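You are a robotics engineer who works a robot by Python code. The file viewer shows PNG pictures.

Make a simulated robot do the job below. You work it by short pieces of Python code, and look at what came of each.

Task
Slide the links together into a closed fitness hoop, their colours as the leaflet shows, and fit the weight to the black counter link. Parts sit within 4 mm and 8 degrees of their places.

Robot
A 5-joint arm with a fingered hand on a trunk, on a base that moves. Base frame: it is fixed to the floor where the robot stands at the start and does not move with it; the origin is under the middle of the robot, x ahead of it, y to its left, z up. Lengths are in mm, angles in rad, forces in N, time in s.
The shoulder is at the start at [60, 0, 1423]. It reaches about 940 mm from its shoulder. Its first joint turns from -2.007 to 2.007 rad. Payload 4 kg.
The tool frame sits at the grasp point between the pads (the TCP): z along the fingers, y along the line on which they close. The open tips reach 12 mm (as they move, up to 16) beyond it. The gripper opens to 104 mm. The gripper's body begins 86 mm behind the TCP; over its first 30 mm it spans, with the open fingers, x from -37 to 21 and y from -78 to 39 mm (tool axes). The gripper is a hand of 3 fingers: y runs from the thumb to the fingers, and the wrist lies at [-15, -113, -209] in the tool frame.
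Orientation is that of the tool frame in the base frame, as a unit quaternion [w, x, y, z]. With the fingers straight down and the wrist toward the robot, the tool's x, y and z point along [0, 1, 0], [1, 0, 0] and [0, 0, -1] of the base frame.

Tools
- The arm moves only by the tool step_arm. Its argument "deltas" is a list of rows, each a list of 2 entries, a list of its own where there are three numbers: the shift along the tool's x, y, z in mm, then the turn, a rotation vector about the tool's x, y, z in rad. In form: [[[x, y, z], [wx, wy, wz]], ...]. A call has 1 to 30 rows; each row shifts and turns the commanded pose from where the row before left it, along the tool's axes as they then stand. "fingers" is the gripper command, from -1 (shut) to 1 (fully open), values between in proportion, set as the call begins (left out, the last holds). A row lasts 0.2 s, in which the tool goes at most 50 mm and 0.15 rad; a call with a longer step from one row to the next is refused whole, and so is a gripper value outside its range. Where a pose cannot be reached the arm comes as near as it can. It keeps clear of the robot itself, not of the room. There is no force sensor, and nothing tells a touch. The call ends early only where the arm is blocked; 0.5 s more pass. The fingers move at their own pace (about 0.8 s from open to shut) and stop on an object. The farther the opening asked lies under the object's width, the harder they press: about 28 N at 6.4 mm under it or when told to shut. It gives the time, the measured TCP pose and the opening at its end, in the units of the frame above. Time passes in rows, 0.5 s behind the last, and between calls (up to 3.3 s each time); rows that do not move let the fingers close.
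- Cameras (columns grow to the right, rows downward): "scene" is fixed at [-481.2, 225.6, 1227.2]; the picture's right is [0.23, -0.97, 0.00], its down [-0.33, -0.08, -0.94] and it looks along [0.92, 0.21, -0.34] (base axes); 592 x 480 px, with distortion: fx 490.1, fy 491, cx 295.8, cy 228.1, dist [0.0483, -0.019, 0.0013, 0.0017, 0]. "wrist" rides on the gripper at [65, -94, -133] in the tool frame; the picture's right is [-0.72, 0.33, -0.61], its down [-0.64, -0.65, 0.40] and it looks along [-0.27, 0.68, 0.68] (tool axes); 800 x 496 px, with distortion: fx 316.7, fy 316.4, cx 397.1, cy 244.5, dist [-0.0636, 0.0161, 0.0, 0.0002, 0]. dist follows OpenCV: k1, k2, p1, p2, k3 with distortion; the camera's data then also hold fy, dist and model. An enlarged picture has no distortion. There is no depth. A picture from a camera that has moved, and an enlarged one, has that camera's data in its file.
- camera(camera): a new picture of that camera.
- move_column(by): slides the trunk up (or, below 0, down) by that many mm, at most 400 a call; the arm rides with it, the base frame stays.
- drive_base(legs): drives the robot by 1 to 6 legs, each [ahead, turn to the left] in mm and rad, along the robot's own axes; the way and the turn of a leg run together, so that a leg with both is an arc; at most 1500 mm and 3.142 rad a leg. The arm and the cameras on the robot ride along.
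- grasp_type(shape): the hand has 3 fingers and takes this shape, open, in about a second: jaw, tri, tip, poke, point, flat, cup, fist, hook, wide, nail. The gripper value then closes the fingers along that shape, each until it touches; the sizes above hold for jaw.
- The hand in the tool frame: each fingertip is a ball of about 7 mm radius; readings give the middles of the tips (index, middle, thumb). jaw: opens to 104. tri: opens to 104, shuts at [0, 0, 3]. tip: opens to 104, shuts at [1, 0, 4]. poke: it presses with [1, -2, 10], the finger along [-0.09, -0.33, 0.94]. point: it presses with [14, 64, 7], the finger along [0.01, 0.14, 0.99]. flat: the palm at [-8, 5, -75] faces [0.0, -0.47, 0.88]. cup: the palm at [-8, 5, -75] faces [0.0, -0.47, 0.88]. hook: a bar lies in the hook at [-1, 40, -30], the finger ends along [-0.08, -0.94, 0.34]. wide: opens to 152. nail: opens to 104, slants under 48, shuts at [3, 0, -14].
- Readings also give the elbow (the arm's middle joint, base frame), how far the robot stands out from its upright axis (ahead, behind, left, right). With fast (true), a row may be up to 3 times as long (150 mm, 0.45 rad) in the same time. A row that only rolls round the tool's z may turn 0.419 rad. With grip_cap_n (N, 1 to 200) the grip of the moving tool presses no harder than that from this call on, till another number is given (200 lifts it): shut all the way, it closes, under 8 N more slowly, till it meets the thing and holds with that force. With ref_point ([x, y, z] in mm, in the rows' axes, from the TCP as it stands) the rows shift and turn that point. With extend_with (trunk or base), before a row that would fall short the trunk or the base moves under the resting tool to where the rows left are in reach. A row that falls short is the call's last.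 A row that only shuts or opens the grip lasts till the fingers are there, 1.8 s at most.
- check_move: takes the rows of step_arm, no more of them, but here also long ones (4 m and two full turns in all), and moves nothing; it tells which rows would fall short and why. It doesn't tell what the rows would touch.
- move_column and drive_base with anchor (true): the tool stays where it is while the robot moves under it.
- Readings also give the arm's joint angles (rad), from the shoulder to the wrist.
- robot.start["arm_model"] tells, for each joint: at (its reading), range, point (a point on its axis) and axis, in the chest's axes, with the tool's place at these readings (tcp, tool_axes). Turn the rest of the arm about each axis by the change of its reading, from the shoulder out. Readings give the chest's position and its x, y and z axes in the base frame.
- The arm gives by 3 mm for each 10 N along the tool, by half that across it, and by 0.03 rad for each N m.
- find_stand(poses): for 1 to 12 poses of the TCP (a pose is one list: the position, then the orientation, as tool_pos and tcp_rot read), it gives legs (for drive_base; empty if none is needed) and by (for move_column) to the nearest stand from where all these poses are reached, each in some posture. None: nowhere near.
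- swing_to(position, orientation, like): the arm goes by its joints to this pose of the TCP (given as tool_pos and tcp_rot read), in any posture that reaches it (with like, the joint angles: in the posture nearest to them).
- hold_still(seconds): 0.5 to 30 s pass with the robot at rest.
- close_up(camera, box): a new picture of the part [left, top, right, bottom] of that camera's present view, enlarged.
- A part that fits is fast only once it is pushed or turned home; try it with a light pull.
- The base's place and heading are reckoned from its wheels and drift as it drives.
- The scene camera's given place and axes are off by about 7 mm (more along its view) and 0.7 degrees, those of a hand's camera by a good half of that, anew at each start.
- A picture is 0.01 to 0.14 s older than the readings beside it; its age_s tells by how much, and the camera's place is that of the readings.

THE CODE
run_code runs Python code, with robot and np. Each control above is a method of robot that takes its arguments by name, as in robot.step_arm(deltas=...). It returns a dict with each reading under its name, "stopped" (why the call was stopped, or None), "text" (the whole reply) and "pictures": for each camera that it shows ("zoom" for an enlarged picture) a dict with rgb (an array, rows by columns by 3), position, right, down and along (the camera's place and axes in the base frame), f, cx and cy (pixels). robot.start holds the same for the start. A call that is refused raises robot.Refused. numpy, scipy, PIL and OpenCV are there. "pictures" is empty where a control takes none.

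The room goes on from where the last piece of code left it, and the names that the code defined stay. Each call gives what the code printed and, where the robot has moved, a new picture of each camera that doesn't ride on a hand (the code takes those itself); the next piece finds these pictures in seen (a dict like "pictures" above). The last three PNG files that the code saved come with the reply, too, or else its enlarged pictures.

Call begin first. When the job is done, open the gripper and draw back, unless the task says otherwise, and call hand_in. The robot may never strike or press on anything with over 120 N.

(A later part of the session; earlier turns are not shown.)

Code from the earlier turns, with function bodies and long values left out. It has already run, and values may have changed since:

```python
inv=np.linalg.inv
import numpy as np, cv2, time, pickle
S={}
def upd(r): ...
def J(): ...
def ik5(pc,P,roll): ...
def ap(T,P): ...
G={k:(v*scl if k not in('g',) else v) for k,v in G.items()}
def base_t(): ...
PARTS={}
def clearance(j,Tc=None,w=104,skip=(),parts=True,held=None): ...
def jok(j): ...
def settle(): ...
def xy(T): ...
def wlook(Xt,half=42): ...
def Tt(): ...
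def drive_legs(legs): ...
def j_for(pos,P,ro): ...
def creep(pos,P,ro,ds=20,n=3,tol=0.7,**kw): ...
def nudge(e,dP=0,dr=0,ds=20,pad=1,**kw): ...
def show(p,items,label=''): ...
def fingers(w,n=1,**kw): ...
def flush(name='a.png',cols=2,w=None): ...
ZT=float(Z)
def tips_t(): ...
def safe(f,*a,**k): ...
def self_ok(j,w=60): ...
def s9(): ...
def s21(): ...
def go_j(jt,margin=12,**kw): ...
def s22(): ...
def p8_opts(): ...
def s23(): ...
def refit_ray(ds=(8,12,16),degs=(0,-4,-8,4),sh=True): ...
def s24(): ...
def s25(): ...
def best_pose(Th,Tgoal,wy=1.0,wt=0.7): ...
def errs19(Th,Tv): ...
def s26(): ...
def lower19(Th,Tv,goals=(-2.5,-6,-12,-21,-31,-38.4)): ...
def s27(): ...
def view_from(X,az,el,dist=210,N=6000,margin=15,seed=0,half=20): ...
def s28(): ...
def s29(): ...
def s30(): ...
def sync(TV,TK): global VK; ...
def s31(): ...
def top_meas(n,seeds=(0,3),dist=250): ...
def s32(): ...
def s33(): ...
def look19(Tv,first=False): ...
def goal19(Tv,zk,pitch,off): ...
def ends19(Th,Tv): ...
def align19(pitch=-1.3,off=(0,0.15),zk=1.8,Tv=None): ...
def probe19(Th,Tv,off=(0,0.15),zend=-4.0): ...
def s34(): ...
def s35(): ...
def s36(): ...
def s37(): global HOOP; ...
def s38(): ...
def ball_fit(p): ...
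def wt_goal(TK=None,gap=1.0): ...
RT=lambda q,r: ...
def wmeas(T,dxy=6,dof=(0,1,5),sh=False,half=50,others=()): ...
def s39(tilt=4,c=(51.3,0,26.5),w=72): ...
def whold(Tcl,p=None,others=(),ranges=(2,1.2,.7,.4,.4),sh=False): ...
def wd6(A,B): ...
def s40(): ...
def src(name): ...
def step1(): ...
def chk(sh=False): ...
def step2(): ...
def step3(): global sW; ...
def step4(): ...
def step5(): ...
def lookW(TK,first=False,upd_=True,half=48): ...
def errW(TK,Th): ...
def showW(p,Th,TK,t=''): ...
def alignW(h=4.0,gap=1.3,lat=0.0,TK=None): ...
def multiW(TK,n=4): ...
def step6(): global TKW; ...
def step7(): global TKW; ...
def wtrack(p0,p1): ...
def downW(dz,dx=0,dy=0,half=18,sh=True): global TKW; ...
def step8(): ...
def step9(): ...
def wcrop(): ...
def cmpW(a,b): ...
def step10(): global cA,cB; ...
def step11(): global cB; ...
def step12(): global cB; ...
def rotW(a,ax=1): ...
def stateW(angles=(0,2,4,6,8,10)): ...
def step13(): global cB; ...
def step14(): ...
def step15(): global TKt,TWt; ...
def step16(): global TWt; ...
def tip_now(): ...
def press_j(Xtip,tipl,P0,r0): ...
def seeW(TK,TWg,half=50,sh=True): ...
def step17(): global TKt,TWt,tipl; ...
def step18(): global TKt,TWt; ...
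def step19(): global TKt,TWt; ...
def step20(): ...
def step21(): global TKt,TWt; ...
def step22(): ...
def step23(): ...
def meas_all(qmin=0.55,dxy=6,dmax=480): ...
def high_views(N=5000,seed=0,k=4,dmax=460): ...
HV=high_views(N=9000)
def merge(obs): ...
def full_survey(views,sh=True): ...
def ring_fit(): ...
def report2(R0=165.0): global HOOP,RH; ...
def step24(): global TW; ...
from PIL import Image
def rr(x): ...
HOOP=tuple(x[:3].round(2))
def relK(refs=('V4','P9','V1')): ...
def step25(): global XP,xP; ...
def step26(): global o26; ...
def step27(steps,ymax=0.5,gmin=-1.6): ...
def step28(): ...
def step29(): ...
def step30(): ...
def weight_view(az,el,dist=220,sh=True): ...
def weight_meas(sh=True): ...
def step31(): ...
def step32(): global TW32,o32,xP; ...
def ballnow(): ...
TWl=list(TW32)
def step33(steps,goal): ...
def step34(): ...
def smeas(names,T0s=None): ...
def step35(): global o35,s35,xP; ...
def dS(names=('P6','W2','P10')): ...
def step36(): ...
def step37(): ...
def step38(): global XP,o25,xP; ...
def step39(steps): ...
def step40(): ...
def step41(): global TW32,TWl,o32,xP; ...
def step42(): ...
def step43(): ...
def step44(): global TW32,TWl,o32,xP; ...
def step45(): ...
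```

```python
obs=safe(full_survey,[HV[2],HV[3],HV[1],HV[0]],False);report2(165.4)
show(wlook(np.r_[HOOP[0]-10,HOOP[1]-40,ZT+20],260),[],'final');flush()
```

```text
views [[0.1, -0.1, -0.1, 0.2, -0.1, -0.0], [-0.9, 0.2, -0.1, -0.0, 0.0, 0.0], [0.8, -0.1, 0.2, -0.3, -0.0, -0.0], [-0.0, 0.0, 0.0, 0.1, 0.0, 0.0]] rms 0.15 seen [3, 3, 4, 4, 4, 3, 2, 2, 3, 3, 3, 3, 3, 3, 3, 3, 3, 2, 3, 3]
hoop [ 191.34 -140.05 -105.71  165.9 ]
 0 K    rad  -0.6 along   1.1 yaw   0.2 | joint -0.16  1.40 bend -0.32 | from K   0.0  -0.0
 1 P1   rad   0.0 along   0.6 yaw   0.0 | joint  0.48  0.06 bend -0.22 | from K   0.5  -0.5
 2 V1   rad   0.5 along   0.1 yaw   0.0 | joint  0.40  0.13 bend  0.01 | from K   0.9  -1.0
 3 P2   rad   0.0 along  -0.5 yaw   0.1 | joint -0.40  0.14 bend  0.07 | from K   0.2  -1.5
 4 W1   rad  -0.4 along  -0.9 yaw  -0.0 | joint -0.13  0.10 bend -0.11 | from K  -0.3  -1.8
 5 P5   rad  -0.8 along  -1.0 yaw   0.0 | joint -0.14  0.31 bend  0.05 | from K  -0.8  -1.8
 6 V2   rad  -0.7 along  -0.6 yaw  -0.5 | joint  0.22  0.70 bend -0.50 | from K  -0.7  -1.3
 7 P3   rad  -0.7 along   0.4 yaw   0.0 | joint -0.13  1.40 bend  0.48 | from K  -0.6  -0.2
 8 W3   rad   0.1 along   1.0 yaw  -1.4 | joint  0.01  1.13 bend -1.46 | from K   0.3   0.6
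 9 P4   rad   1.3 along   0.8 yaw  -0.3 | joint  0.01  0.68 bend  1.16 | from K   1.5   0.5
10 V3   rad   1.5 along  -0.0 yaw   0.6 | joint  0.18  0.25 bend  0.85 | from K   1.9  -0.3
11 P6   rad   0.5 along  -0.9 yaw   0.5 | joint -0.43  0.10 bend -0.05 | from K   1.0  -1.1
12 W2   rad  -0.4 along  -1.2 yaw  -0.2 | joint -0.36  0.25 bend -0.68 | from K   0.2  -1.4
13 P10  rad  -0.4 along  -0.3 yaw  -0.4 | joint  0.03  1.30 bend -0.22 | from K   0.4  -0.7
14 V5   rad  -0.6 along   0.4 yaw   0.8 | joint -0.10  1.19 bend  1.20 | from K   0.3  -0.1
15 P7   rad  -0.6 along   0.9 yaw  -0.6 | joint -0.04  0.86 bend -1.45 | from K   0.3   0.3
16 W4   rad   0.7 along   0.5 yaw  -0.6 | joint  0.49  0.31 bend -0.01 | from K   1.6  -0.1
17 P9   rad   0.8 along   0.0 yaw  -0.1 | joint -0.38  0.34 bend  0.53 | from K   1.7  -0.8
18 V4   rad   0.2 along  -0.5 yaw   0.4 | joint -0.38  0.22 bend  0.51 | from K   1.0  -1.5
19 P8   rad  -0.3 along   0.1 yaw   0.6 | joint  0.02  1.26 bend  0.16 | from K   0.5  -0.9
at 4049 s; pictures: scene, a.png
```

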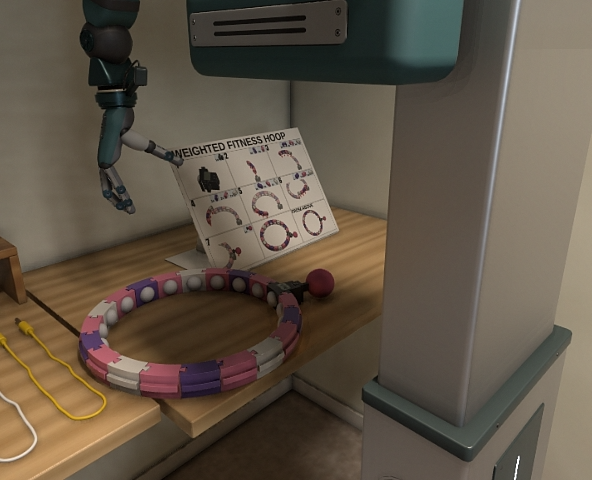

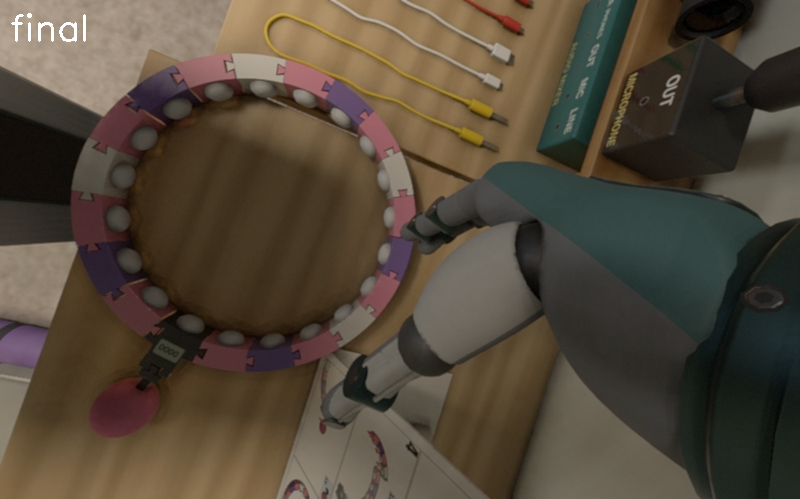

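```python
def step46():
    fingers(104);zc=S['chest position'][2]
    j=ik5([60+260,0,1000-zc],2.8,0.0);print(j.round(2),jok(j),self_ok(j),clearance(j))
    go_j(j,margin=20);drive_legs([[-230,0]]);upd(robot.hold_still(seconds=2.0));print(base_t(),Tt()[:3,3].round(),S['grip_width'],clearance(J()))
safe(step46)
a=robot.close_up(camera='scene',box=[70,240,350,420])['pictures']['zoom']['rgb']
b=robot.close_up(camera='scene',box=[260,262,340,322])['pictures']['zoom']['rgb']
h=min(a.shape[0],b.shape[0]);Image.fromarray(np.clip(np.hstack([a[:h],b[:h]])*1.3,0,255).astype(np.uint8)).save('b.png')
s0=robot.start['pictures']['scene']['rgb'];s1=robot.camera(camera='scene')['pictures']['scene']['rgb']
Image.fromarray(np.hstack([s0,s1]).astype(np.uint8)).save('c.png')
```

```text
[ 0.06  0.89  0.    2.56  0.   -0.65  0.  ] False False (167.16392666657478, 'P1')
[-397.487 -198.554   -0.686] [ -78. -202.  999.] 102.3 (157.77090735867768, 'W4')
at 4058 s; pictures: scene, b.png, c.png
```

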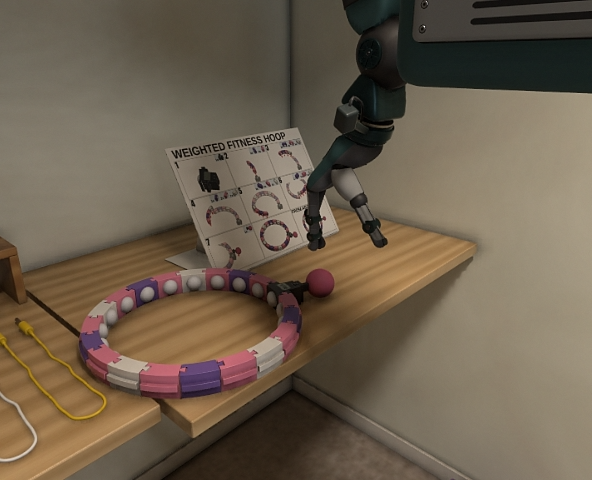

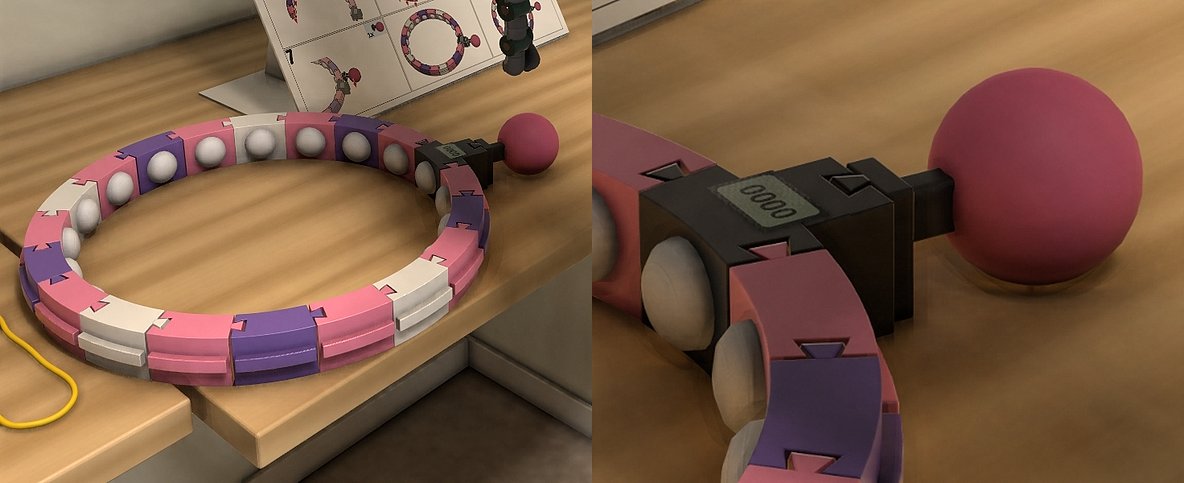

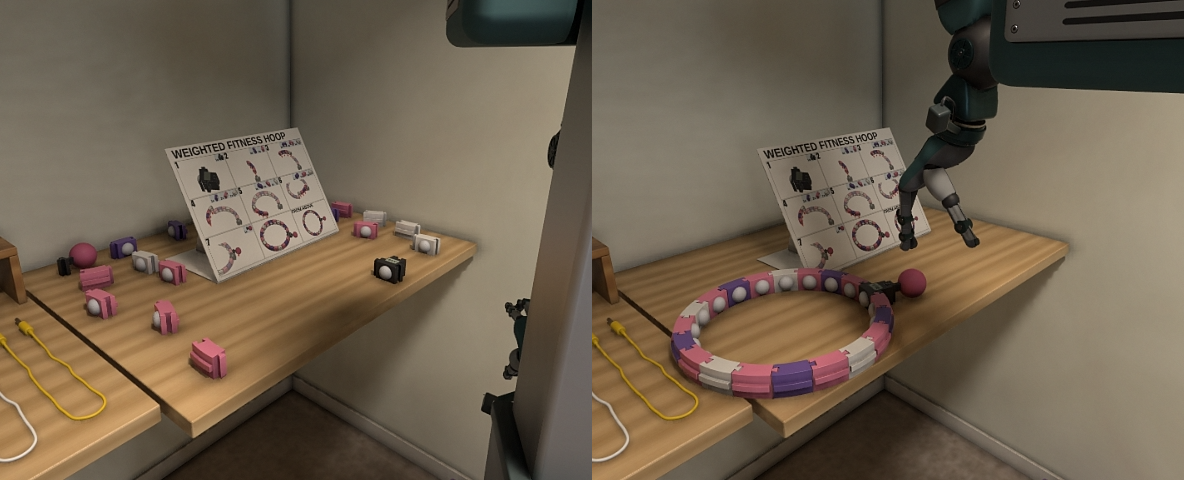

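Request:
hand_in()

```text
Handed in.
```

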